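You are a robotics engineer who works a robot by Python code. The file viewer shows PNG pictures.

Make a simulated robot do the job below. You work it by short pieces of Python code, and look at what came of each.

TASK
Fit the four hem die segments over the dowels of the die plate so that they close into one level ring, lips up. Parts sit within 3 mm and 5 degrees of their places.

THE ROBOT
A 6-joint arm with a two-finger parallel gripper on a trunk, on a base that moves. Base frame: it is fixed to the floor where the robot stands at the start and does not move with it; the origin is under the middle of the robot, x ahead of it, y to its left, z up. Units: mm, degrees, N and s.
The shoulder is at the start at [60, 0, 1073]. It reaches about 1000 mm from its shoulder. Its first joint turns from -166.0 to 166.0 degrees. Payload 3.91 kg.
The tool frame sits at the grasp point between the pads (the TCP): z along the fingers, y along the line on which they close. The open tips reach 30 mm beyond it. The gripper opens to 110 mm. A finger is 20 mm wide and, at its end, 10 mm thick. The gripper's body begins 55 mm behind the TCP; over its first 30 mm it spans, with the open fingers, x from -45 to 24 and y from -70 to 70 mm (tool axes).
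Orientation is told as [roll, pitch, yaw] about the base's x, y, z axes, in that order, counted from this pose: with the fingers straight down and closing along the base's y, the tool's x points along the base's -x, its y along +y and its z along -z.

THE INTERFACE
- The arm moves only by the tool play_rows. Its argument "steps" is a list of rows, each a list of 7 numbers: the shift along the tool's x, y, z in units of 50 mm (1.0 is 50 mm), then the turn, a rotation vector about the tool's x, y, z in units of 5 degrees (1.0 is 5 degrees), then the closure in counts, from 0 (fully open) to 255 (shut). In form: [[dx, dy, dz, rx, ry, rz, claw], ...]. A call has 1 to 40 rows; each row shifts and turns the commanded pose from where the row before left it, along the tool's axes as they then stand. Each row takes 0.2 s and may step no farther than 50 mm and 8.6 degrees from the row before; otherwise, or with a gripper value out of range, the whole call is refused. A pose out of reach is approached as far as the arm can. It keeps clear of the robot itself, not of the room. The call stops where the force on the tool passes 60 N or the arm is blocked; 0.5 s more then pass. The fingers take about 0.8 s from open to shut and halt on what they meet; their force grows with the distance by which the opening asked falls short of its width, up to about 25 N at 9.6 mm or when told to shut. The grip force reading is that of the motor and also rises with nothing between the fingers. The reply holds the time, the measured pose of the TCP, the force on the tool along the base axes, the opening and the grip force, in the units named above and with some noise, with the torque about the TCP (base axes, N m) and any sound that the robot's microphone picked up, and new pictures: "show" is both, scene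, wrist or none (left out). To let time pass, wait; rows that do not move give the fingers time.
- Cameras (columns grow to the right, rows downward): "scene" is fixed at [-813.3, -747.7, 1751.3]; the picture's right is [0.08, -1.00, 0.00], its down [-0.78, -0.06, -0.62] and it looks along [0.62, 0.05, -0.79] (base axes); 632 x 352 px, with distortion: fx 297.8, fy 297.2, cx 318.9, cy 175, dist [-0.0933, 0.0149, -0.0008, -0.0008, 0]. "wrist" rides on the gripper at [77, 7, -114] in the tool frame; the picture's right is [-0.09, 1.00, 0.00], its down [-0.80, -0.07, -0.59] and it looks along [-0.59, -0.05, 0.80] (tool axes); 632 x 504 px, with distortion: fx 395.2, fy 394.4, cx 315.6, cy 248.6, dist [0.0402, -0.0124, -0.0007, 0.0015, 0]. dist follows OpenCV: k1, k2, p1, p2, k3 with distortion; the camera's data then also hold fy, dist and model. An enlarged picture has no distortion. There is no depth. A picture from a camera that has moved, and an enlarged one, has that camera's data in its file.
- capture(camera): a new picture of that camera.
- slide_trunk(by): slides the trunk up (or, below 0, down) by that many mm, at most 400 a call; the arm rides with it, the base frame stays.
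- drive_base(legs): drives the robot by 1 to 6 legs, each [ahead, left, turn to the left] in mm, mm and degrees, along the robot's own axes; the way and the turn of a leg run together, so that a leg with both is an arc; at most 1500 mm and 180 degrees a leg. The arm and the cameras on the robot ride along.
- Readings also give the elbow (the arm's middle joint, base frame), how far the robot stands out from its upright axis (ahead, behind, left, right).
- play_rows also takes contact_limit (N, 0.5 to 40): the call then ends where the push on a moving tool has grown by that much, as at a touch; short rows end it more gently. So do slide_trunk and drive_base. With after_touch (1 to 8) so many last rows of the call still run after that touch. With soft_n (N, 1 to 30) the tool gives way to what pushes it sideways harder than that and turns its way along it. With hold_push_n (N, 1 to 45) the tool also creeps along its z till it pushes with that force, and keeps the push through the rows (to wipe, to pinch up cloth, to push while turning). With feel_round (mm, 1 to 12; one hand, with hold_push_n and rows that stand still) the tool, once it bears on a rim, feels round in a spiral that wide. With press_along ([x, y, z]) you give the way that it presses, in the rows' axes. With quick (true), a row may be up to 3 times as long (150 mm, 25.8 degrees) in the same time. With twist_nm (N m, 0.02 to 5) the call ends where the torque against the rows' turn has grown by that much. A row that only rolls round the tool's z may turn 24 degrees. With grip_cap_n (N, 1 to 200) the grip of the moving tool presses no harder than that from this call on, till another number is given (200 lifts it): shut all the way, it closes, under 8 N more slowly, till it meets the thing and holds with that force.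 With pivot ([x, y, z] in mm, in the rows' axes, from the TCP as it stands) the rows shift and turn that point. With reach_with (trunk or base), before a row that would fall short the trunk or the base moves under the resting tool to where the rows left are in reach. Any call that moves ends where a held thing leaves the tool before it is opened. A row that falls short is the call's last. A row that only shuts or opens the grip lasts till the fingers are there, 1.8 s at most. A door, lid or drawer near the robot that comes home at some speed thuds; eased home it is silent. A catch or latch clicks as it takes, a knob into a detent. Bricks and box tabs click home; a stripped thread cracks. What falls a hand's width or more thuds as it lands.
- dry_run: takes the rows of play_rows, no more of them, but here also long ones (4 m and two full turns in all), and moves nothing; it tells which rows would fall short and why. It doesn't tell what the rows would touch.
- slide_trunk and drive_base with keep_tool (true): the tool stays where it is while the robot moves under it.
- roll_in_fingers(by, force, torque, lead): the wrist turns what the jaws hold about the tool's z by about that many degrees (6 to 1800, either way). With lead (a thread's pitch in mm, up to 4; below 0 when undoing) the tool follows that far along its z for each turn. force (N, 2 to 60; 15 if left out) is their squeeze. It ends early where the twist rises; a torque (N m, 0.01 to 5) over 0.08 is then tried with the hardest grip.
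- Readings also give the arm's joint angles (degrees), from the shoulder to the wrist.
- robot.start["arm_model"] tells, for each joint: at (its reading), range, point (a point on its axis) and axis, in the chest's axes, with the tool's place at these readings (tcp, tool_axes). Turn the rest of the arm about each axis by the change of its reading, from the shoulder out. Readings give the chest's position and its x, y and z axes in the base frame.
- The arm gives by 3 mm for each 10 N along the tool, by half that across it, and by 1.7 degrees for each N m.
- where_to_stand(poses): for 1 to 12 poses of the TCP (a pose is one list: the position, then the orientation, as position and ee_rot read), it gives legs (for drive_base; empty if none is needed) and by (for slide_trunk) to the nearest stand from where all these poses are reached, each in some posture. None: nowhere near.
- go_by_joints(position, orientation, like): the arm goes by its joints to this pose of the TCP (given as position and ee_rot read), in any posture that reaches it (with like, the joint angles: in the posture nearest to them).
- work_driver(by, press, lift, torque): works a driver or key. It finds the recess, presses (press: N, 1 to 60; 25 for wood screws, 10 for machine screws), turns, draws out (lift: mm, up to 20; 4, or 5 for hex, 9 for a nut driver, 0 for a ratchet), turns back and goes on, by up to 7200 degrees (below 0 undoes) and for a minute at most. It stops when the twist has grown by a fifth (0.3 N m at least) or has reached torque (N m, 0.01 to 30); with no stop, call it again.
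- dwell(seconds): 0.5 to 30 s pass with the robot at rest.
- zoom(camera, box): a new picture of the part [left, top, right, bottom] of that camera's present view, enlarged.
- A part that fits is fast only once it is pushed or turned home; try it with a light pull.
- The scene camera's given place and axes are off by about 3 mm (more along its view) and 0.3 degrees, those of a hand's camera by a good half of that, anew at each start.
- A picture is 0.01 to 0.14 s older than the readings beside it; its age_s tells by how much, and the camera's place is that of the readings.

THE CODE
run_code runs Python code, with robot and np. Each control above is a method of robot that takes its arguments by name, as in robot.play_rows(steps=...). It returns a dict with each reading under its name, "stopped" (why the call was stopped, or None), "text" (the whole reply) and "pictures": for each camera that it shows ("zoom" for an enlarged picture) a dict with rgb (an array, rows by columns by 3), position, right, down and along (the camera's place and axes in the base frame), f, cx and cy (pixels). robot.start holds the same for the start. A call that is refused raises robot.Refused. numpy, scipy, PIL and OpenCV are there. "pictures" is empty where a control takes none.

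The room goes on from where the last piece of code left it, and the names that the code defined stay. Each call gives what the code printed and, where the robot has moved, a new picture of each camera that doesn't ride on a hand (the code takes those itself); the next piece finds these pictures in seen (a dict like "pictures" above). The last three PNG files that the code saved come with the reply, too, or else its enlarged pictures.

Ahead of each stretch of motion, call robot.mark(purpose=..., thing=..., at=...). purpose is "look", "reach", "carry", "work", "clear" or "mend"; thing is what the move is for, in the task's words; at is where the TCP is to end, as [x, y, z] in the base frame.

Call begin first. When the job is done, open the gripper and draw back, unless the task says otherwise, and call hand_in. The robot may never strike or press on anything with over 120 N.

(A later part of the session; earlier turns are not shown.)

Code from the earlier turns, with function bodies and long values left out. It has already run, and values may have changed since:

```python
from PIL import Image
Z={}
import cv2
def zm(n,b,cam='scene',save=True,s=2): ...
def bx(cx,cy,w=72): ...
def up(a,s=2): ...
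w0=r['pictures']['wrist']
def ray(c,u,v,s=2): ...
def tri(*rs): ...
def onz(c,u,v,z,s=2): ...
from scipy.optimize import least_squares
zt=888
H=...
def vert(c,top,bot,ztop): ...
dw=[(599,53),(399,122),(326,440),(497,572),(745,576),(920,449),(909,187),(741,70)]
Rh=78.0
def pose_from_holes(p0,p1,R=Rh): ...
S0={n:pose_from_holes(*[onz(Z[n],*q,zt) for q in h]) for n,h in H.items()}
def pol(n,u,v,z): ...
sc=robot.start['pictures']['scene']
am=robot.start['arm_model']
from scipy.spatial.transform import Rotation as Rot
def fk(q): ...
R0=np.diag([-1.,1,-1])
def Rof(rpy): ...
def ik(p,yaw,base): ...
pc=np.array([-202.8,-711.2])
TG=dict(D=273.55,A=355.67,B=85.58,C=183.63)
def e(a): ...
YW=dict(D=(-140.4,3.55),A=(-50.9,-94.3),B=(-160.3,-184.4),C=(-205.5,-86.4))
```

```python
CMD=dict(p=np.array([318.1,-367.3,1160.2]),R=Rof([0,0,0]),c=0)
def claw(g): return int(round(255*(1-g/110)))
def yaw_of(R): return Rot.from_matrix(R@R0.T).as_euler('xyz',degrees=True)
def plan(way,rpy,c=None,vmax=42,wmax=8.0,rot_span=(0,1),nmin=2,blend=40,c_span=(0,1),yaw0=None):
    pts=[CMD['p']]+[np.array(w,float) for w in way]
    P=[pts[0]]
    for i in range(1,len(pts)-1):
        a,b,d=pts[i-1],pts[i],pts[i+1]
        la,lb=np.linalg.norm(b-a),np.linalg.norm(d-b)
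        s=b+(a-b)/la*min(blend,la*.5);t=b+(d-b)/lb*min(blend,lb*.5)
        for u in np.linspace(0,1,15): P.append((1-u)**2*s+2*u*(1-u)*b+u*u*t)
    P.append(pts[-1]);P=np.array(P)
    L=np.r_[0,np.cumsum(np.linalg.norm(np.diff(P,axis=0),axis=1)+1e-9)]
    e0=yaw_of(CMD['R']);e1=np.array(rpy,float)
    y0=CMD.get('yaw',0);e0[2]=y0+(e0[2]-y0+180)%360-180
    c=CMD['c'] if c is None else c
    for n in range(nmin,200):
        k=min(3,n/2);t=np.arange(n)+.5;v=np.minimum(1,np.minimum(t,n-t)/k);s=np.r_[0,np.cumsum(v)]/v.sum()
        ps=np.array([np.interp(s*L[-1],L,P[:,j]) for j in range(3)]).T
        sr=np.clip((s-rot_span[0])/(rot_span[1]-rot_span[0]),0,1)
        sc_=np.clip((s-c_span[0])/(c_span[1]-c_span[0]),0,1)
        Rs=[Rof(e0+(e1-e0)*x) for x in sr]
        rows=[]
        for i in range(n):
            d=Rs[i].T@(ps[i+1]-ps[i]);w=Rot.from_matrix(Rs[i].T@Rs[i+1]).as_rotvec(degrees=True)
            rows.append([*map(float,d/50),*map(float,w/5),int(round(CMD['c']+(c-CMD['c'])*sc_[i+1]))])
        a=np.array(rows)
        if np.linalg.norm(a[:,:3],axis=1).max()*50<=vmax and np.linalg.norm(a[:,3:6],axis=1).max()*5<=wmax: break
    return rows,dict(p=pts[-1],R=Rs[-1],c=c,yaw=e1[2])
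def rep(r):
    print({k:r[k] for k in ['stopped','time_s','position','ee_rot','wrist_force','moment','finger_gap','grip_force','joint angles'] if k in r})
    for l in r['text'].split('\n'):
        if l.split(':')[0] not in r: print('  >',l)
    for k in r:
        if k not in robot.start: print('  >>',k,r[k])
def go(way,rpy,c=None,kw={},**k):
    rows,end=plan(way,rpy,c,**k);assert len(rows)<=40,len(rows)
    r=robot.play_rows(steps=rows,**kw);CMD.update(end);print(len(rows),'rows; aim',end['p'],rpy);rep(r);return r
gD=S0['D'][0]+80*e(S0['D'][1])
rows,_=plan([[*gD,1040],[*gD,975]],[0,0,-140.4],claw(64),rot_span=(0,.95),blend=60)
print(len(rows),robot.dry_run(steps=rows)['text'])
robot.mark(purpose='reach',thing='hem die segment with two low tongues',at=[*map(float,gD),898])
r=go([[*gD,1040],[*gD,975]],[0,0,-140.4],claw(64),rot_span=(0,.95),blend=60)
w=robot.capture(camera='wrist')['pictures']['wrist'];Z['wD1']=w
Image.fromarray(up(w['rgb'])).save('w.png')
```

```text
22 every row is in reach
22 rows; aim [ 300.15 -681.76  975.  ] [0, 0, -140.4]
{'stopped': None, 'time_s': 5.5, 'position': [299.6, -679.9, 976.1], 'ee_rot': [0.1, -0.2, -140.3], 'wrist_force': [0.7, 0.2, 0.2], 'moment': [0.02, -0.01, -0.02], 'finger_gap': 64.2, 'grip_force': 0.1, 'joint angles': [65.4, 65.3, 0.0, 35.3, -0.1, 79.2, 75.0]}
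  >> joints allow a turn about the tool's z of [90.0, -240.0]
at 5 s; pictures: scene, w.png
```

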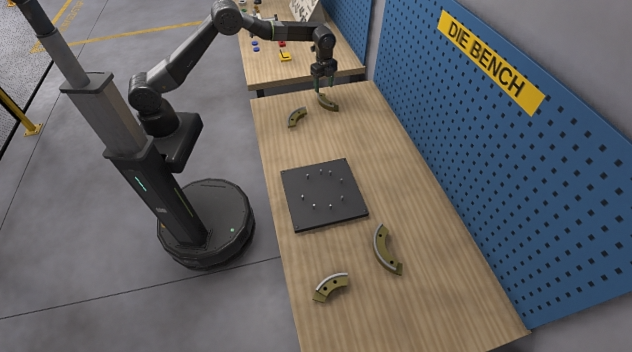

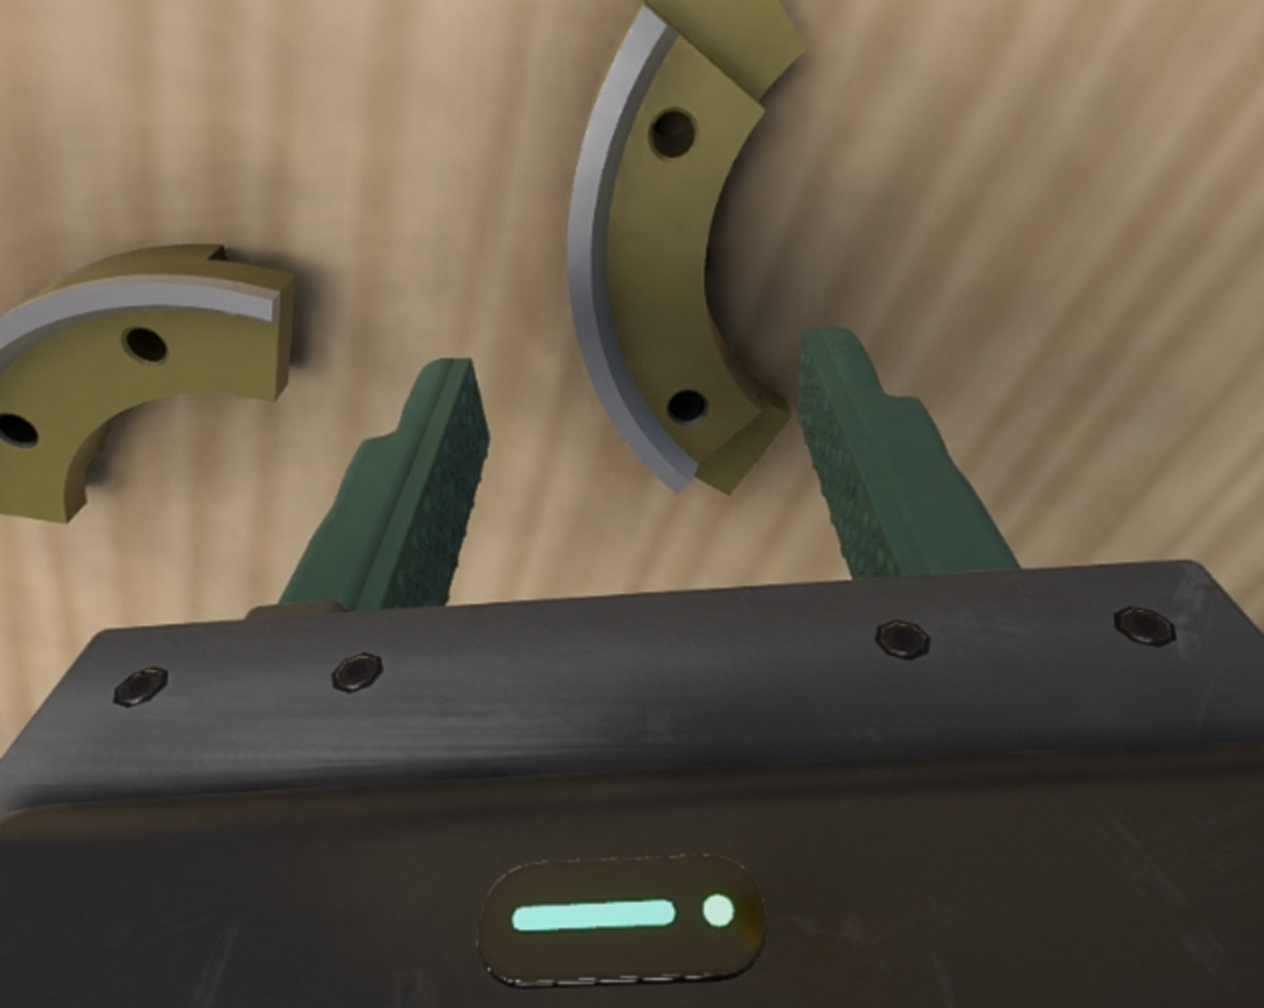

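```python
from scipy.ndimage import map_coordinates,gaussian_filter
G=dict(Ri=62.,Ro=98.,Rl=92.,Rb=88.,h=24.,hl=30.,ht=11.8,hu=12.2,Rh=78.,rh0=6.6,rh1=6.6)
# upper a0,a1 ; lower a0,a1 ; hole half angle
SEG=dict(A=dict(u0=-39.6,u1=25.5,l0=-25.5,l1=39.6,ha=13.0),B=dict(u0=-63.6,u1=49.5,l0=-49.5,l1=63.6,ha=37.0),
         C=dict(u0=-47.6,u1=47.6,l0=-33.5,l1=33.5,ha=21.0),D=dict(u0=-41.5,u1=41.5,l0=-55.6,l1=55.6,ha=29.0))
def cyl(r,a,z):
    r,a,z=np.broadcast_arrays(r,np.radians(a),z);return np.stack([r*np.cos(a),r*np.sin(a),z],-1).astype(float)
def seg_edges(g):
    E=[];t=np.linspace(.04,.96,40);t2=np.linspace(.12,.88,10)
    arc=lambda r,a0,a1,z,t=t:cyl(r,a0+(a1-a0)*t,z)
    rad=lambda r0,r1,a,z,t=t2:cyl(r0+(r1-r0)*t,a,z)
    E+=[arc(g['Ro'],g['u0'],g['u1'],g['hl']),arc(g['Rl'],g['u0'],g['u1'],g['hl']),arc(g['Rb'],g['u0'],g['u1'],g['h']),arc(g['Ri'],g['u0'],g['u1'],g['h']),arc(g['Ro'],g['u0'],g['u1'],g['h'])]
    for u,l in ((g['u0'],g['l0']),(g['u1'],g['l1'])):
        E+=[rad(g['Ri'],g['Rb'],u,g['h']),rad(g['Rl'],g['Ro'],u,g['hl'],np.linspace(.25,.75,4))]
        if abs(l)>abs(u): E+=[rad(g['Ri'],g['Ro'],l,g['ht']),arc(g['Ri'],u,l,g['ht'],t2),arc(g['Ro'],u,l,g['ht'],t2)]
    for sgn,rr in ((-1,g['rh0']),(1,g['rh1'])):
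        E.append(cyl(g['Rh'],sgn*g['ha'],g['h'])+cyl(rr,np.linspace(0,345,24),0))
    return np.vstack(E),np.vstack([np.gradient(x,axis=0) for x in E]),np.concatenate([[i]*len(x) for i,x in enumerate(E)])
def seg_inside(g,P,m=.15):
    r=np.hypot(P[...,0],P[...,1]);a=np.degrees(np.arctan2(P[...,1],P[...,0]));z=P[...,2]
    rr=(r>g['Ri']+m)&(r<g['Ro']-m);U=(a>g['u0']+m)&(a<g['u1']-m)
    return rr&((U&(z>g['hu'])&(z<g['h']-m))|((a>g['l0']+m)&(a<g['l1']-m)&(z>0)&(z<g['ht']-m))|(U&(z>=g['h']-m)&(z<g['hl']-m)&(r>g['Rb']+(g['Rl']-g['Rb'])*(z-g['h'])/(g['hl']-g['h'])+m)))
def proj(c,P):
    d=P-c['position'];x=d@c['right']/(d@c['along']);y=d@c['down']/(d@c['along'])
    if 'dist' in c:
        k1,k2,p1,p2,k3=c['dist'];r2=x*x+y*y;q=1+k1*r2+k2*r2*r2
        x,y=x*q+2*p1*x*y+p2*(r2+2*x*x),y*q+p1*(r2+2*y*y)+2*p2*x*y
    return np.stack([c['cx']+c['f']*x,c['cy']+c.get('fy',c['f'])*y],-1)
# pose x = [grasp point x,y (r=80 at mid arc), bottom z, tilt about x, tilt about y, phi]
def segT(x):
    R=Rot.from_rotvec([x[3],x[4],0],degrees=True).as_matrix()@Rot.from_euler('z',x[5],degrees=True).as_matrix()
    return R,np.array(x[:3])-R@[80,0,0]
def hand_occ(c,P):
    if 'tp' not in c: return np.zeros(len(P),bool)
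    s=np.linspace(0,1,200)[None,:,None];Q=(P[:,None]*(1-s)+c['position']*s-c['tp'])@c['tR']
    ay=np.abs(Q[...,1])-c['gap']/2
    f=(np.abs(Q[...,0])<13)&(ay>-1.5)&(ay<np.where(Q[...,2]>5,14,24))&(Q[...,2]<32)&(Q[...,2]>-60)
    b=(Q[...,0]<27)&(Q[...,0]>-45)&(Q[...,2]<-53)
    return (f|b).any(1)
def find_edges(c,uv,nr,rng,thr=2.0):
    if 'sm' not in c: c['sm']=[gaussian_filter(c['rgb'][...,k].astype(float),.7) for k in range(3)]
    s=np.arange(-rng-1,rng+1.01,.25);Q=uv[:,None]+nr[:,None]*s[None,:,None]
    I=np.stack([map_coordinates(m,[Q[...,1],Q[...,0]],order=1,mode='nearest') for m in c['sm']],-1)
    g=np.linalg.norm(I[:,8:]-I[:,:-8],axis=-1)/2;ss=s[4:-4]
    k=np.argmax(g*np.exp(-.5*(ss/rng)**2),1);i=np.arange(len(k))
    wgt=np.clip(g-.6*g[i,k][:,None],0,None)*(np.abs(ss[None]-ss[k][:,None])<=1.75)
    o=(wgt*ss).sum(1)/(wgt.sum(1)+1e-9)
    return uv+nr*o[:,None],(g[i,k]>thr)&(k>0)&(k<len(ss)-1)
def seg_obs(c,g,x,rng_mm):
    P,T,ids=seg_edges(g);R,t=segT(x);W=P@R.T+t
    cl=R.T@(c['position']-t);d=cl-P;dist=np.linalg.norm(d,axis=1);d/=dist[:,None]
    vis=~seg_inside(g,P[:,None]+d[:,None]*np.arange(.5,90,.5)[None,:,None]).any(1)&~hand_occ(c,W)
    uv=proj(c,W);tn=proj(c,W+.01*T@R.T)-uv;tn/=np.linalg.norm(tn,axis=1)[:,None];nr=tn[:,::-1]*[1,-1]
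    hh,ww=c['rgb'].shape[:2];vis&=(uv[:,0]>4)&(uv[:,0]<ww-5)&(uv[:,1]>4)&(uv[:,1]<hh-5)
    q,ok=find_edges(c,uv,nr,max(1.5,rng_mm*c['f']/dist.mean()));k=np.where(vis&ok)[0]
    return k,q[k],nr[k]
def fit_seg(n,cams,x0,free=(0,1,2,3,4,5),gfree=(),rngs=(2.5,1.5,1,.6,.5),quiet=False):
    g={**G,**SEG[n]};x=np.array(x0,float);free=list(free)
    for rg in rngs:
        O=[seg_obs(c,g,x,rg) for c in cams]
        def un(v):
            xx=x.copy();xx[free]=v[:len(free)];return xx,{**g,**dict(zip(gfree,v[len(free):]))}
        def f(v):
            xx,gg=un(v);R,t=segT(xx);W=seg_edges(gg)[0]@R.T+t
            return np.concatenate([((proj(c,W[k])-q)*nr).sum(1) for c,(k,q,nr) in zip(cams,O)])
        s=least_squares(f,np.r_[x[free],[g[k] for k in gfree]],loss='soft_l1' if rg>1 else 'cauchy',f_scale=.5);x,g=un(s.x)
    if not quiet: print(n,x,'n',len(s.fun),'med',np.median(np.abs(s.fun)).round(2),{k:round(float(g[k]),2) for k in gfree})
    return x,g
def draw(c,Ws,name=None,s=2):
    im=up(c['rgb'],s).copy()
    for W in Ws:
        for u,v in (proj(c,W)+.5)*s-.5:
            if abs(u)<5000 and abs(v)<5000: cv2.circle(im,(int(round(u*16)),int(round(v*16))),22,(255,0,0),-1,cv2.LINE_AA,4)
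    if name: Image.fromarray(im).save(name)
    return im
def segW(n,x,g=None):
    R,t=segT(x);return seg_edges(g or {**G,**SEG[n]})[0]@R.T+t
def wshots(boxes,n=6):
    rs=[robot.capture(camera='wrist') for i in range(n)]
    cs=[rs[-1]['pictures']['wrist']]+[robot.zoom(camera='wrist',box=b)['pictures']['zoom'] for b in boxes]
    return rs,cs
rs,cs=wshots([[255,0,425,135],[250,120,420,255]])
print(rs[0].keys(),rs[0]['text'])
for q in rs: print(q['pictures']['wrist']['position'],q['pictures']['wrist']['along']*100,q.get('position'))
w=cs[0]
for zz in (884,888,892):
    a,b=onz(w,673,132,zz),onz(w,687,406,zz);print(zz,a,b,np.linalg.norm(a-b))
a,b=onz(w,673,132,888),onz(w,687,406,888);c_,phi,_=pose_from_holes(a,b)
x,g=fit_seg('D',cs[1:],[*(c_+80*e(phi)),864,0,0,phi],free=(0,1,2,5))
x,g=fit_seg('D',cs[1:],x,free=(0,1,2,5),gfree=('Ri','Ro','Rl','Rb','u0','u1','l0','l1','rh0','rh1'))
draw(cs[1],[segW('D',x,g)],'a.png');draw(cs[2],[segW('D',x,g)],'b.png');
```

```text
dict_keys(['stopped', 'text', 'taken', 'pictures']) taken
[ 362.5 -636.  1090.3] [-49.   -33.96 -80.28] None
[ 362.5 -636.  1090.3] [-49.   -33.96 -80.28] None
[ 362.5 -636.  1090.3] [-49.   -33.96 -80.28] None
[ 362.5 -636.  1090.3] [-49.   -33.96 -80.28] None
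[ 362.5 -636.  1090.3] [-49.   -33.96 -80.28] None
[ 362.5 -636.  1090.3] [-49.   -33.96 -80.28] None
884 [ 332.38 -669.04  884.  ] [ 274.12 -717.42  884.  ] 75.7246235438071
888 [ 332.96 -668.4   888.  ] [ 275.83 -715.84  888.  ] 74.25638072182346
892 [ 333.55 -667.76  892.  ] [ 277.55 -714.26  892.  ] 72.7881378998398
D [ 295.46 -684.72  860.37    0.      0.   -230.27] n 287 med 0.3 {}
D [ 295.69 -684.32  859.86    0.      0.   -230.72] n 293 med 0.1 {'Ri': 61.89, 'Ro': 97.94, 'Rl': 91.88, 'Rb': 87.89, 'u0': -41.23, 'u1': 42.28, 'l0': -55.24, 'l1': 56.28, 'rh0': 5.63, 'rh1': 5.54}
at 5 s; pictures: a.png, b.png
```

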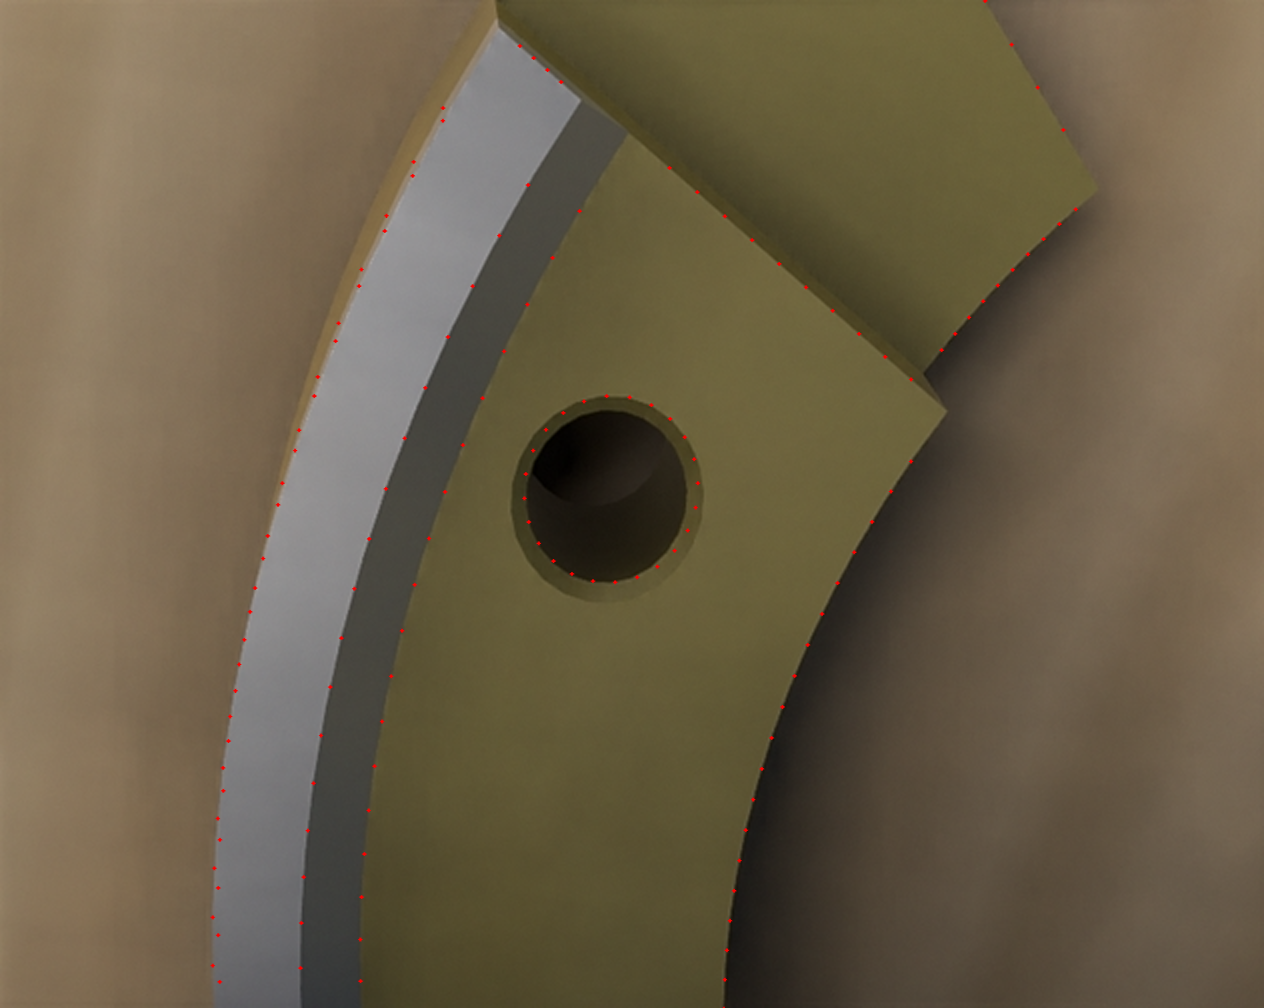

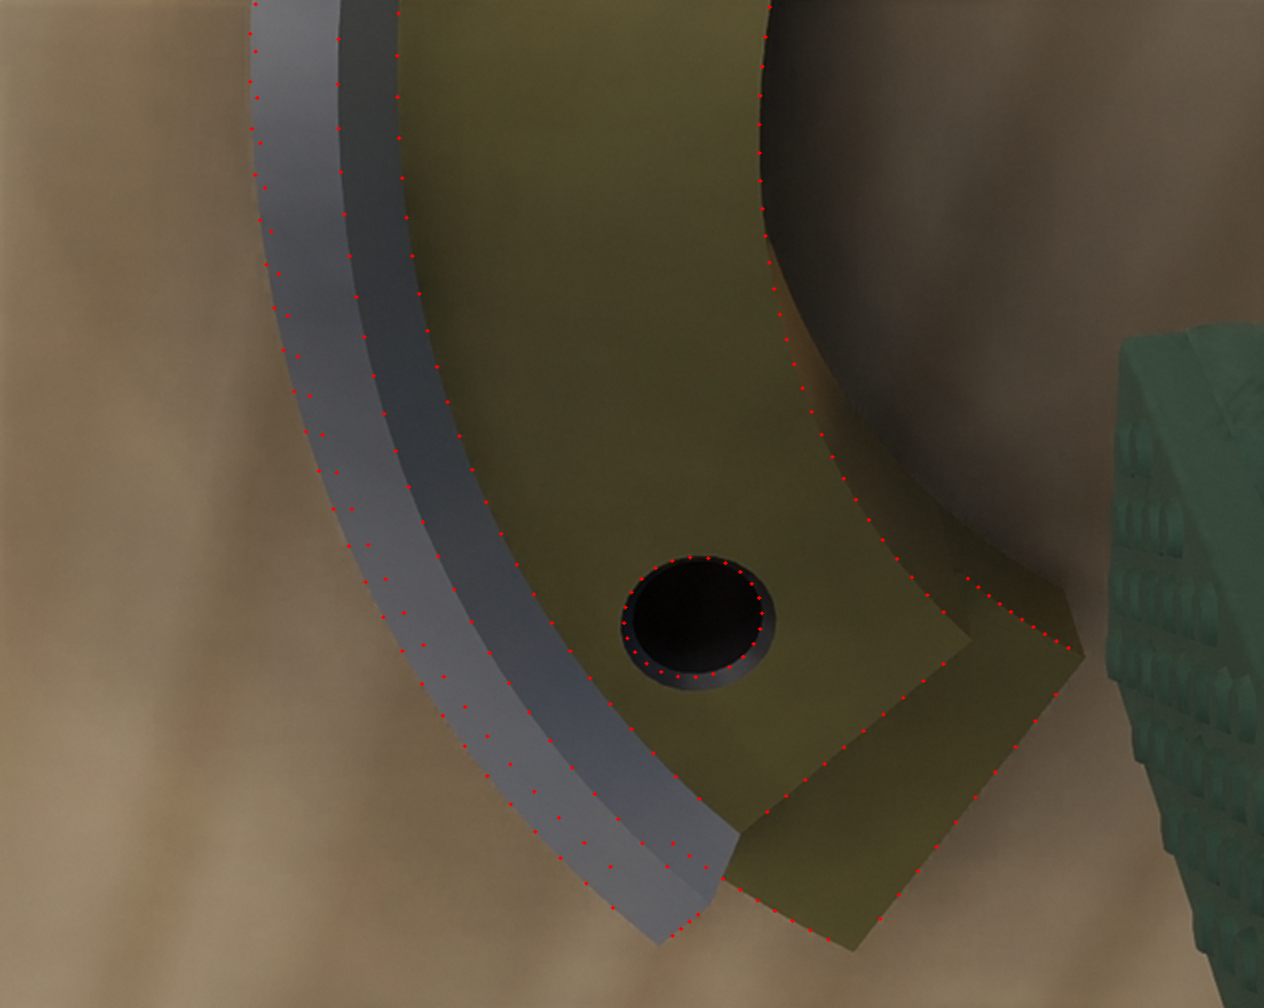

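```python
G.update(rh0=5.25,rh1=5.25,ch=1.0)
def seg_edges(g):
    E=[];t=np.linspace(.04,.96,50);t2=np.linspace(.12,.88,12)
    arc=lambda r,a0,a1,z,t=t:cyl(r,a0+(a1-a0)*t,z)
    rad=lambda r0,r1,a,z,t=t2:cyl(r0+(r1-r0)*t,a,z)
    E+=[arc(g['Ro'],g['u0'],g['u1'],g['hl']),arc(g['Rl'],g['u0'],g['u1'],g['hl']),arc(g['Rb'],g['u0'],g['u1'],g['h']),arc(g['Ri'],g['u0'],g['u1'],g['h'])]
    for u,l in ((g['u0'],g['l0']),(g['u1'],g['l1'])):
        E+=[rad(g['Ri'],g['Rb'],u,g['h']),rad(g['Rl'],g['Ro'],u,g['hl'],np.linspace(.25,.75,4))]
        if abs(l)>abs(u): E+=[rad(g['Ri'],g['Ro'],l,g['ht']),arc(g['Ri'],u,l,g['ht'],t2),arc(g['Ro'],u,l,g['ht'],t2)]
    for sgn,rr in ((-1,g['rh0']),(1,g['rh1'])):
        E.append(cyl(g['Rh'],sgn*g['ha'],g['h']-g['ch'])+cyl(rr,np.linspace(0,350,36),0))
    return np.vstack(E),np.vstack([np.gradient(x,axis=0) for x in E]),np.concatenate([[i]*len(x) for i,x in enumerate(E)])
SEG=dict(A=dict(u0=-39.75,u1=25.75,l0=-25.75,l1=39.75,ha=13.0),B=dict(u0=-63.75,u1=49.75,l0=-49.75,l1=63.75,ha=37.0),
         C=dict(u0=-47.75,u1=47.75,l0=-33.75,l1=33.75,ha=21.0),D=dict(u0=-41.75,u1=41.75,l0=-55.75,l1=55.75,ha=29.0))
x,g=fit_seg('D',cs[1:],x,free=(0,1,2,5))
fit_seg('D',cs[1:],x,free=(0,1,2,5),gfree=('Ri','Ro','Rl','Rb','u0','u1','l0','l1','rh0','rh1','ht','hl'),rngs=(.6,.5,.4))
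fit_seg('D',cs[1:],x,rngs=(.6,.5,.4))
xD=x.copy();csD=cs
XS={}
for n in 'ABCD':
    x0=[*(S0[n][0]+80*e(S0[n][1])),864,0,0,S0[n][1]]
    XS[n],_=fit_seg(n,[Z[n]],x0,free=(0,1,2,5),rngs=(1.5,1,1,.8))
fit_seg('D',[Z['wD']],xD,free=(0,1,2,5),rngs=(4,3,2,1,.6))
print(r['chest position'],r['chest axes'],r['robot x, y, heading'])
tp=np.array(r['position']);tR=Rof(r['ee_rot'])
print('cam in tool',(cs[0]['position']-tp)@tR,[cs[0][k]@tR*100 for k in ('right','down','along')])
print('cam in tool',(w0['position']-robot.start['position'])@R0,[w0[k]@R0*100 for k in ('right','down','along')])
for uv in [(471,358),(490,438),(802,332),(797,412)]:
    o,d=ray(cs[0],*uv);o=(o-tp)@tR;d=d@tR;print(o+d*(30-o[2])/d[2])
```

```text
D [ 295.12 -684.92  859.69    0.      0.   -230.2 ] n 290 med 0.15 {}
D [ 293.73 -684.51  863.18    0.      0.   -228.61] n 290 med 0.08 {'Ri': 60.94, 'Ro': 96.44, 'Rl': 90.46, 'Rb': 86.53, 'u0': -43.31, 'u1': 40.14, 'l0': -57.3, 'l1': 54.14, 'rh0': 5.25, 'rh1': 5.25, 'ht': 12.0, 'hl': 29.86}
D [ 295.17 -684.89  859.78    0.04   -0.08 -230.19] n 291 med 0.14 {}
A [-534.35 -755.97  859.18    0.      0.     38.9 ] n 267 med 0.1 {}
B [-416.25 -909.32  859.99    0.      0.   -250.46] n 257 med 0.1 {}
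C [ 186.82 -558.7   862.91    0.      0.     64.67] n 232 med 0.08 {}
D [ 299.5  -681.8   864.61    0.      0.   -230.58] n 256 med 0.13 {}
D [ 309.52 -717.08  819.09    0.      0.   -230.33] n 40 med 0.13 {}
[0.2, -3.1, 1074.6] [[1.0, 0.0, -0.0005], [0.0, 1.0, 0.0025], [0.0005, -0.0025, 1.0]] [-0.1, 1.6, 0.1]
cam in tool [  76.04    6.6  -114.45] [array([-8.79, 99.62,  0.11]), array([-80.17,  -7.02, -59.35]), array([-59.11,  -5.31,  80.48])]
cam in tool [  77.3    6.6 -114.1] [array([-8.61, 99.63, -0.08]), array([-80.12,  -6.97, -59.44]), array([-59.22,  -5.05,  80.41])]
[  7.46 -31.98  30.  ]
[-11.51 -31.88  30.  ]
[ 7.26 33.83 30.  ]
[-10.81  33.54  30.  ]
at 5 s; pictures: none, as the robot has not moved
```

```python
CAMp=np.array([77.0,6.7,-114.2])
def camR(c): return np.stack([c['right'],c['down'],c['along']],1)
CAMS=[R0.T@camR(w0),tR.T@camR(cs[0])]
CAMR=Rot.from_matrix(CAMS).mean().as_matrix()
def tool_from_cam(c):
    R=Rot.from_matrix(camR(c)@CAMR.T).as_matrix();return c['position']-R@CAMp,R
tp,tR=tool_from_cam(cs[0]);print(tp,yaw_of(tR))
tgt=np.array([xD[0],xD[1],895.5])-tR@[0,.9,0]
aim=tgt+(CMD['p']-tp)*.7
r=go([aim],[0,0,-140.25],vmax=25)
LOG=[]
def look(r,boxes):
    cs=[robot.capture(camera='wrist')['pictures']['wrist']]+[robot.zoom(camera='wrist',box=b)['pictures']['zoom'] for b in boxes]
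    for c in cs: c['tp'],c['tR']=tool_from_cam(c);c['gap']=r['finger_gap']
    LOG.append((r,cs));print('tool by cam',cs[0]['tp'],yaw_of(cs[0]['tR']),cs[-1]['tp'],yaw_of(cs[-1]['tR']))
    return cs
cs=look(r,[[210,30,460,230],[210,150,460,350]])
x,g=fit_seg('D',cs[1:],xD)
def inhand(x,c):
    R,t=segT(x);Rr=c['tR'].T@R
    print('grasp pt in tool',(np.array(x[:3])-c['tp'])@c['tR'],'up in tool(deg)',np.degrees(Rr[:2,2]),'yaw off',(x[5]-yaw_of(c['tR'])[2])%180-90)
inhand(x,cs[-1])
draw(cs[0],[segW('D',x)],'a.png');
```

```text
[ 298.74 -680.25  976.32] [   0.05   -0.17 -140.35]
6 rows; aim [ 295.53 -685.28  894.58] [0, 0, -140.25]
{'stopped': None, 'time_s': 6.9, 'position': [293.9, -683.8, 894.3], 'ee_rot': [0.1, -0.2, -140.3], 'wrist_force': [-0.3, -0.6, 0.5], 'moment': [-0.04, -0.01, -0.03], 'finger_gap': 64.2, 'grip_force': 0.0, 'joint angles': [65.8, 70.9, 0.0, 37.2, -0.1, 71.6, 74.6]}
  >> joints allow a turn about the tool's z of [90.0, -240.0]
tool by cam [ 295.14 -683.93  893.51] [   0.01   -0.15 -140.3 ] [ 295.14 -683.93  893.51] [   0.01   -0.15 -140.3 ]
D [ 296.13 -685.17  858.68    0.08   -0.19 -230.08] n 216 med 0.13 {}
grasp pt in tool [ 0.07  1.57 34.82] up in tool(deg) [-0.35 -0.05] yaw off 0.2204691333405151
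at 7 s; pictures: scene, a.png
```

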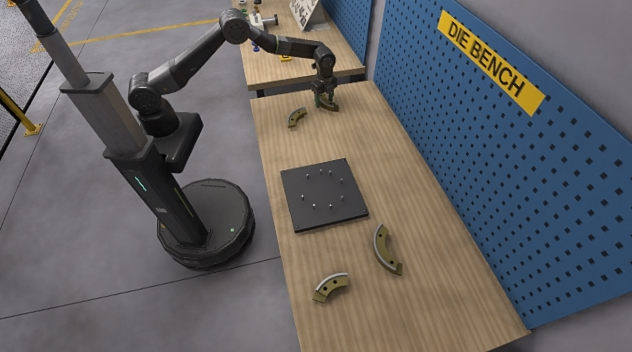

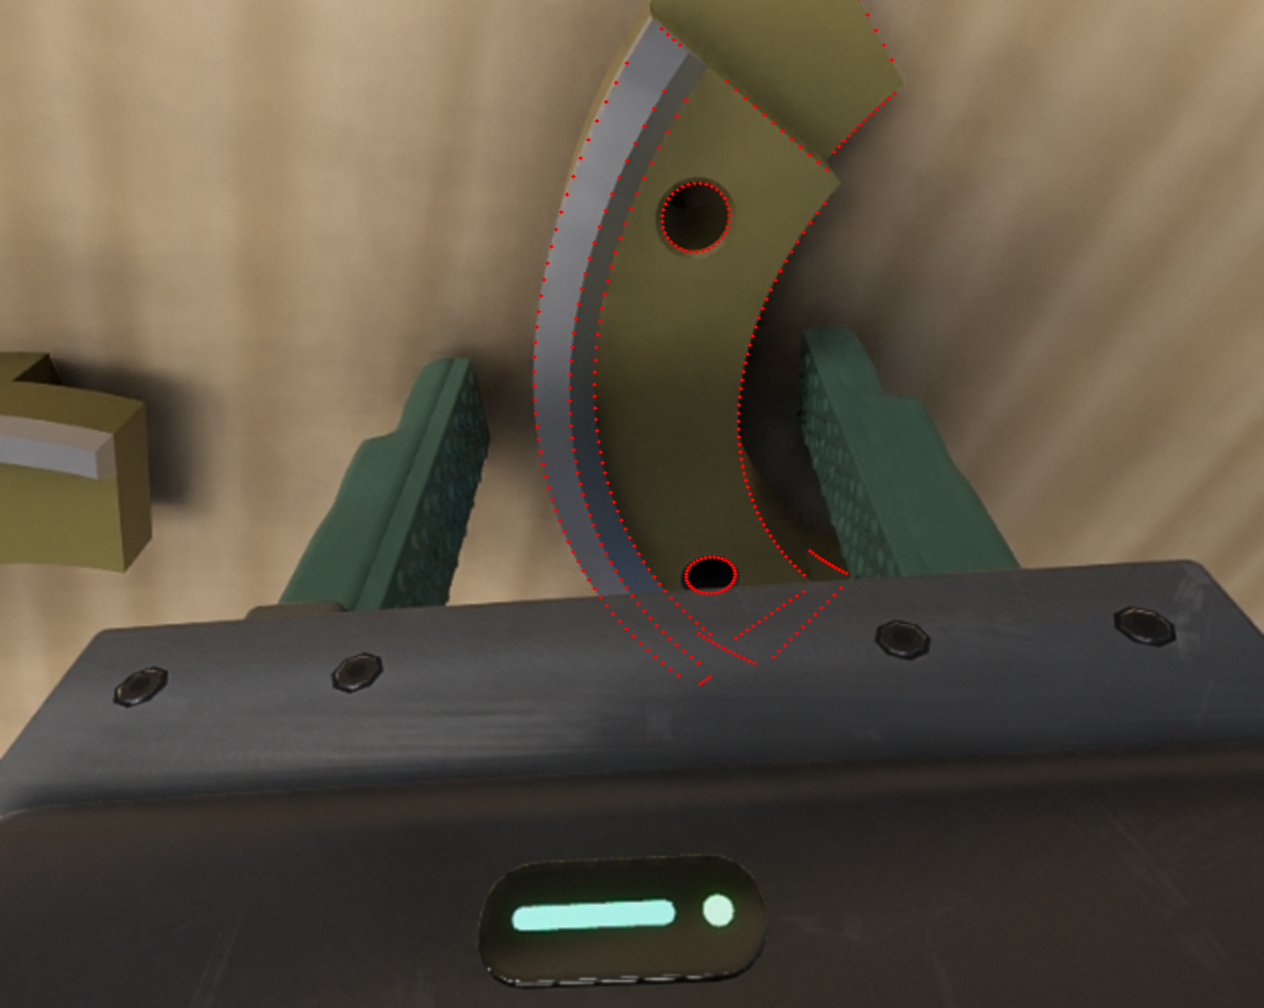

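```python
def grip(c,n=1,**kw):
    r=robot.play_rows(steps=[[0,0,0,0,0,0,c]]*n,**kw);CMD['c']=c;rep(r);return r
def rel_of(x,c):
    R,t=segT(x);return (np.array(x[:3])-c['tp'])@c['tR'],c['tR'].T@R
def x_from_rel(rel,tp,tR):
    p=tp+tR@rel[0];R=tR@rel[1];zv=R[:,2];ax=np.cross([0,0,1],zv)
    rv=ax/(np.linalg.norm(ax)+1e-12)*np.degrees(np.arcsin(np.linalg.norm(ax)))
    Rz=Rot.from_rotvec(rv,degrees=True).as_matrix().T@R
    return np.array([*p,rv[0],rv[1],np.degrees(np.arctan2(Rz[1,0],Rz[0,0]))])
rel=rel_of(x,cs[-1])
r=grip(255)
robot.mark(purpose='carry',thing='hem die segment with two low tongues',at=[-198,-791,915])
r=go([CMD['p']+[0,0,90]],[0,0,-140.25],vmax=28)
cs=look(r,[[210,30,460,230],[210,150,460,350]])
x,g=fit_seg('D',cs[1:],x_from_rel(rel,cs[-1]['tp'],cs[-1]['tR']));inhand(x,cs[-1]);rel=rel_of(x,cs[-1])
draw(cs[0],[segW('D',x)],'a.png');
```

```text
{'stopped': None, 'time_s': 7.9, 'position': [293.3, -682.4, 895.0], 'ee_rot': [0.0, -0.2, -140.3], 'wrist_force': [-0.1, 1.1, 1.3], 'moment': [-0.04, 0.0, 0.07], 'finger_gap': 37.0, 'grip_force': 25.5, 'joint angles': [65.8, 70.9, 0.0, 37.2, -0.1, 71.8, 74.5]}
  >> mean force [-0.2, -0.02, 0.37]
  >> joints allow a turn about the tool's z of [90.0, -240.0]
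6 rows; aim [ 295.53 -685.28  984.58] [0, 0, -140.25]
{'stopped': None, 'time_s': 9.4, 'position': [294.3, -684.1, 984.4], 'ee_rot': [-0.3, -0.1, -140.3], 'wrist_force': [-0.4, 0.2, -9.5], 'moment': [0.07, 0.04, 0.01], 'finger_gap': 36.8, 'grip_force': 24.8, 'joint angles': [65.8, 65.3, 0.0, 33.7, -0.2, 80.9, 74.5]}
  >> joints allow a turn about the tool's z of [90.0, -240.0]
tool by cam [ 294.38 -684.73  983.35] [  -0.22   -0.17 -140.37] [ 294.38 -684.73  983.35] [  -0.22   -0.17 -140.37]
D [ 294.81 -685.14  947.82    0.29    0.32  128.46] n 179 med 0.12 {}
grasp pt in tool [ 0.17  0.74 35.53] up in tool(deg) [-0.11  0.21] yaw off -1.1698437159632817
at 9 s; pictures: scene, a.png
```

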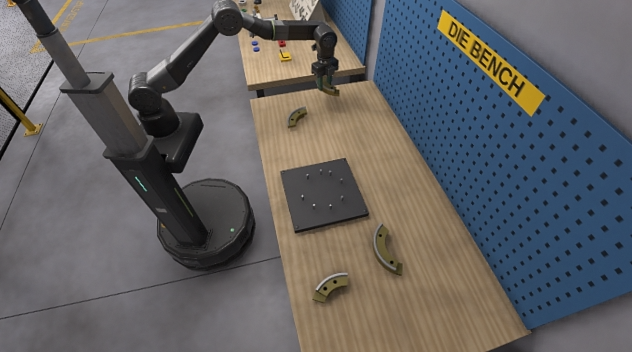

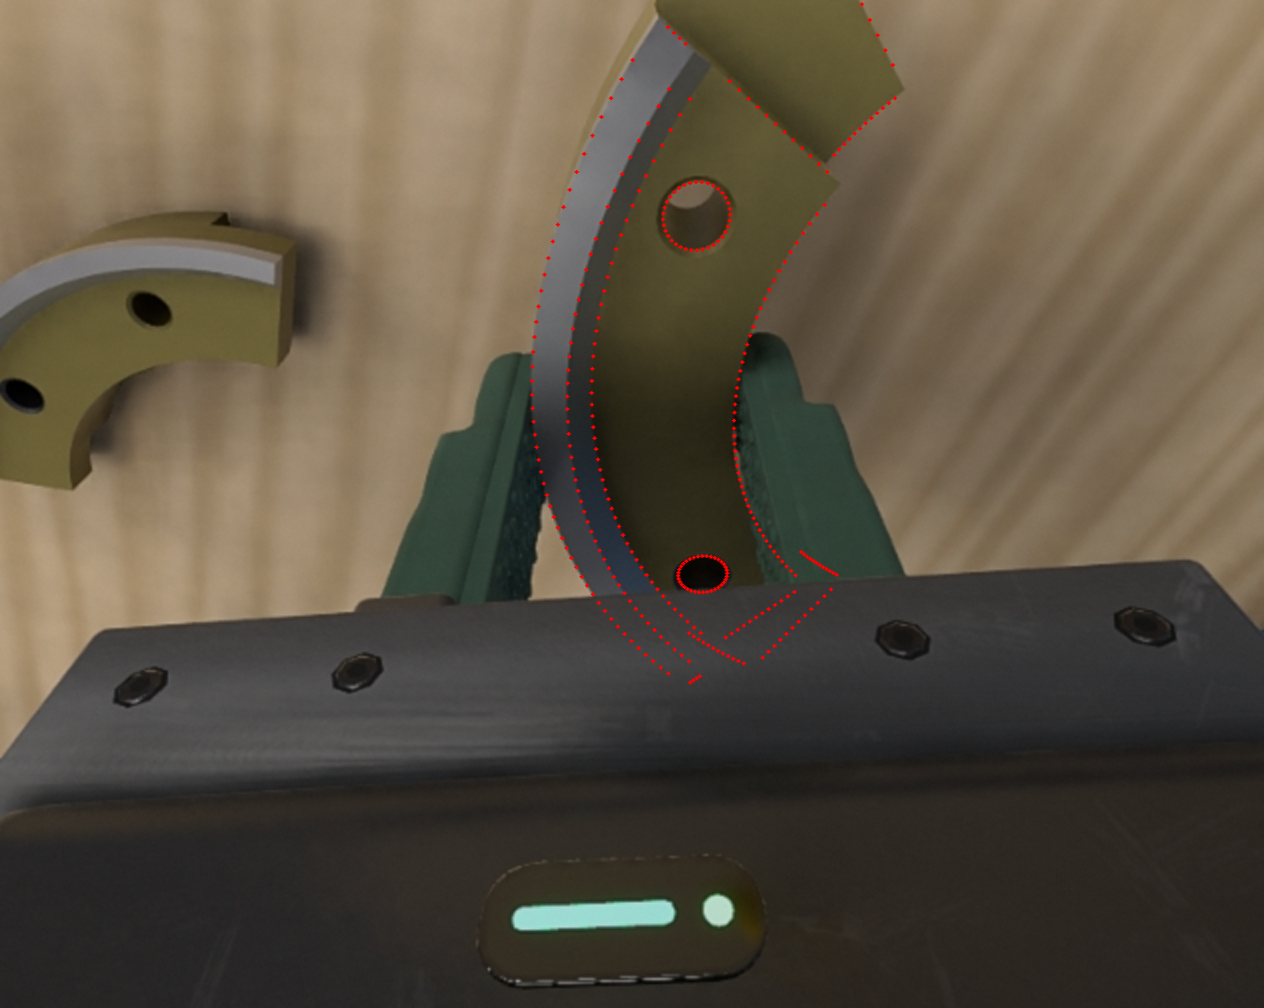

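```python
base=(-258,-182)
for n in 'DABC':
    d=pc+80*e(TG[n]);print(n,ik([*XS[n][:2],895],YW[n][0],base)[0],ik([*d,915],YW[n][1],base)[0])
print(ik([*XS['B'][:2],985],YW['B'][0],base))
r0=r
r=robot.drive_base(legs=[[-258,-183,0]]);rep(r);print(r['robot x, y, heading'],r['chest position'],r['chest axes'])
cs=look(r,[[210,30,460,230],[210,150,460,350]])
x,g=fit_seg('D',cs[1:],x_from_rel(rel,cs[-1]['tp'],cs[-1]['tR']));inhand(x,cs[-1]);rel=rel_of(x,cs[-1])
draw(cs[0],[segW('D',x)],'a.png');
```

```text
D [ 39.9   69.11  -0.    41.56   0.04  69.39 100.49] [ 83.83  56.15  -0.    66.2   -0.01  57.71 -87.37]
A [114.69  63.95   0.    52.95  -0.04  63.15 -63.77] [75.12 49.59 -0.   80.62  0.   49.86 19.18]
B [101.75  78.31   0.    21.39  -0.02  80.36  58.55] [ 81.49  42.01  -0.    97.62  -0.01  40.44 102.92]
C [ 37.52  51.41   0.    81.3    0.05  47.34 167.95] [92.06 49.62 -0.   80.54 -0.02 49.9  -5.64]
(array([101.75,  73.49,   0.  ,  17.15,  -0.02,  89.41,  58.55]), np.float64(9.249562418310466e-24))
{'stopped': None, 'time_s': 11.6, 'position': [35.7, -864.7, 984.1], 'ee_rot': [-0.1, -0.2, -140.3], 'wrist_force': [0.5, -0.1, -9.3], 'moment': [0.04, 0.08, -0.01], 'finger_gap': 36.8, 'grip_force': 25.0, 'joint angles': [65.8, 65.3, 0.0, 33.9, -0.2, 80.8, 74.5]}
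[-259.5, -177.9, 0.3] [-259.6, -184.4, 1072.9] [[1.0, 0.0017, -0.0013], [-0.0017, 1.0, 0.003], [0.0013, -0.003, 1.0]]
tool by cam [  36.75 -863.03  984.71] [  -0.19   -0.28 -140.35] [  36.75 -863.03  984.71] [  -0.19   -0.28 -140.35]
D [  37.12 -863.52  949.15    0.16    0.41  128.46] n 178 med 0.13 {}
grasp pt in tool [ 0.15  0.73 35.56] up in tool(deg) [-0.07  0.19] yaw off -1.180531469962034
at 12 s; pictures: scene, a.png
```

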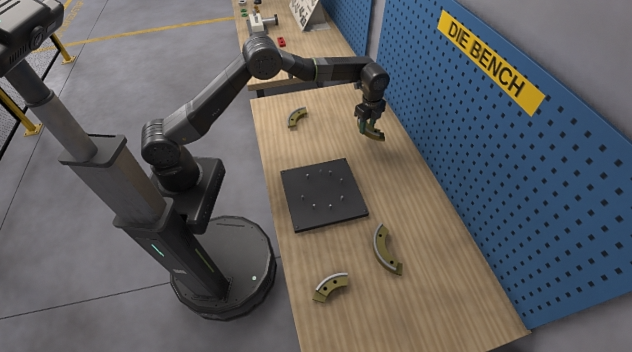

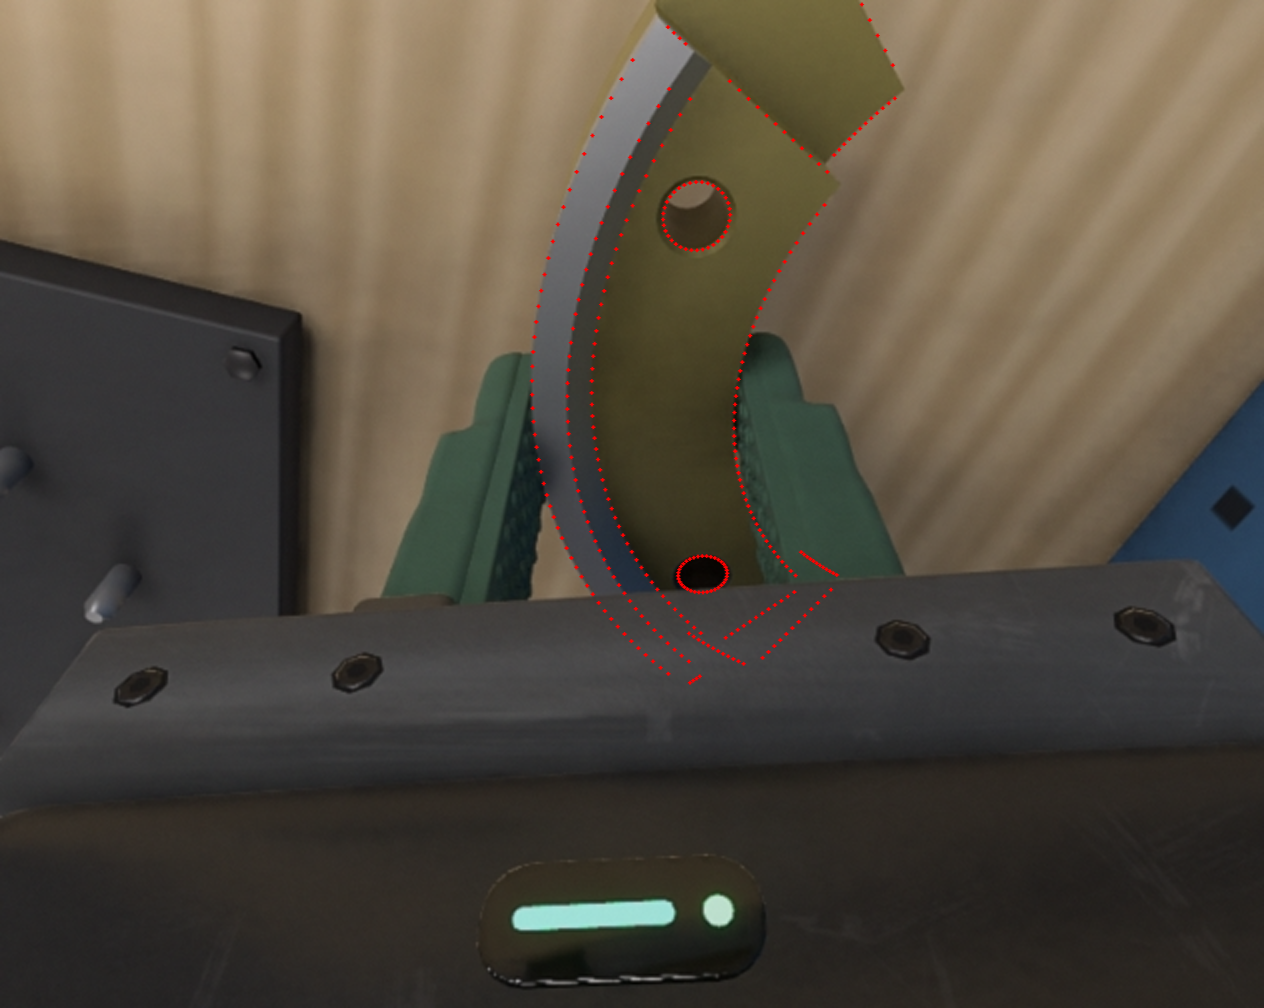

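```python
CMD['p']=(np.array(r['position'])+cs[0]['tp'])/2+[1.2,-.9,.7]
pc=np.array([-205.,-712.5]);PA=8.6
DA=np.array([0,40,114,154,196,236,294,334.])
TA=dict(B=77,C=175,D=265,A=347)
d=pc+80*e(PA+TA['D'])
r=go([[*(d+[25,-8]),980],[*d,957]],[0,0,4.8],rot_span=(0,.97),wmax=7.5)
cs=look(r,[[210,30,460,230],[210,150,460,350]])
x,g=fit_seg('D',cs[1:],x_from_rel(rel,cs[-1]['tp'],cs[-1]['tR']));inhand(x,cs[-1]);rel=rel_of(x,cs[-1])
def dowels(q): return cyl(78,DA+q[3],q[2])+[q[0],q[1],0]
PL=np.array([*pc,902,PA])
draw(cs[0],[segW('D',x),dowels(PL)],'a.png');
```

```text
23 rows; aim [-199.98 -792.34  957.  ] [0, 0, 4.8]
{'stopped': None, 'time_s': 17.2, 'position': [-203.5, -793.9, 956.8], 'ee_rot': [0.0, 0.0, 4.6], 'wrist_force': [-0.6, -0.1, -9.4], 'moment': [-0.04, 0.0, -0.01], 'finger_gap': 36.8, 'grip_force': 24.8, 'joint angles': [84.1, 52.4, 0.0, 65.1, 0.0, 62.3, -88.6]}
  >> joints allow a turn about the tool's z of [260.0, -80.0]
tool by cam [-200.58 -793.18  957.63] [ 0.06 -0.17  4.51] [-200.58 -793.18  957.63] [ 0.06 -0.17  4.51]
D [-200.67 -792.42  922.05   -0.12   -0.07  -86.69] n 178 med 0.12 {}
grasp pt in tool [ 0.14  0.73 35.58] up in tool(deg) [-0.11  0.18] yaw off -1.1965470710316737
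at 17 s; pictures: scene, a.png
```

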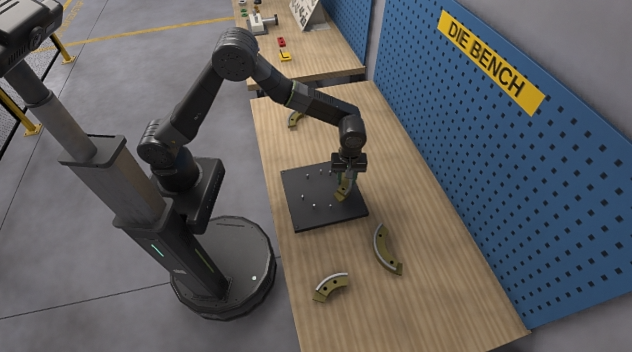

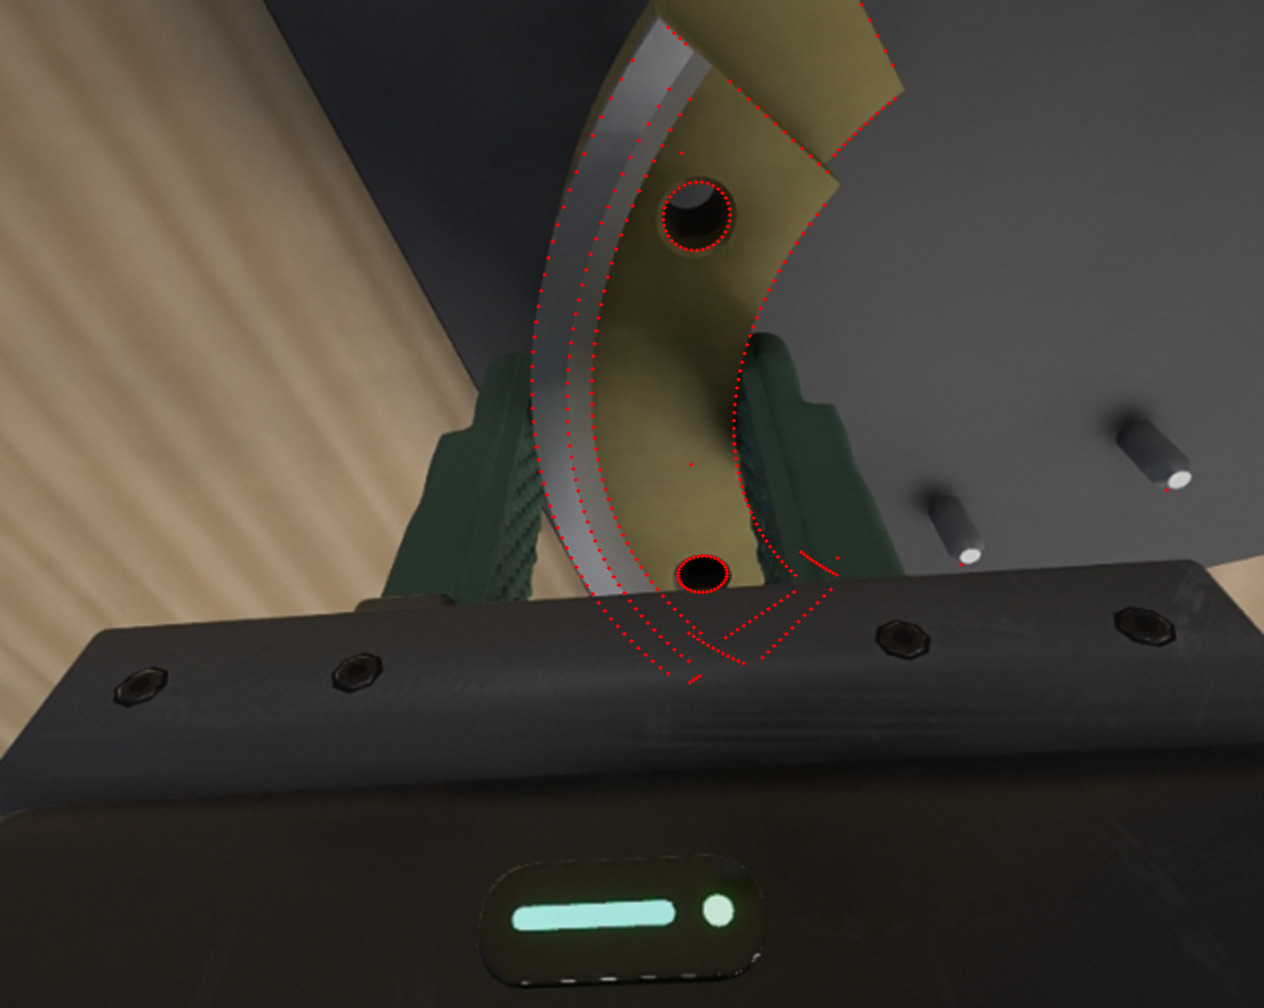

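```python
csH=cs
cw=look(r,[[455,185,615,313],[110,0,260,200]])
zs=zm('S1',bx(330,190,90),save=False)
Image.fromarray(up(cw[1]['rgb'])).save('a.png')
draw(zs,[segW('D',x),dowels(PL)],'b.png')
zp=zm('S2',bx(325,195,140))
```

```text
tool by cam [-200.58 -793.18  957.63] [ 0.06 -0.17  4.51] [-200.58 -793.18  957.63] [ 0.06 -0.17  4.51]
at 17 s; pictures: a.png, b.png, S2.png
```

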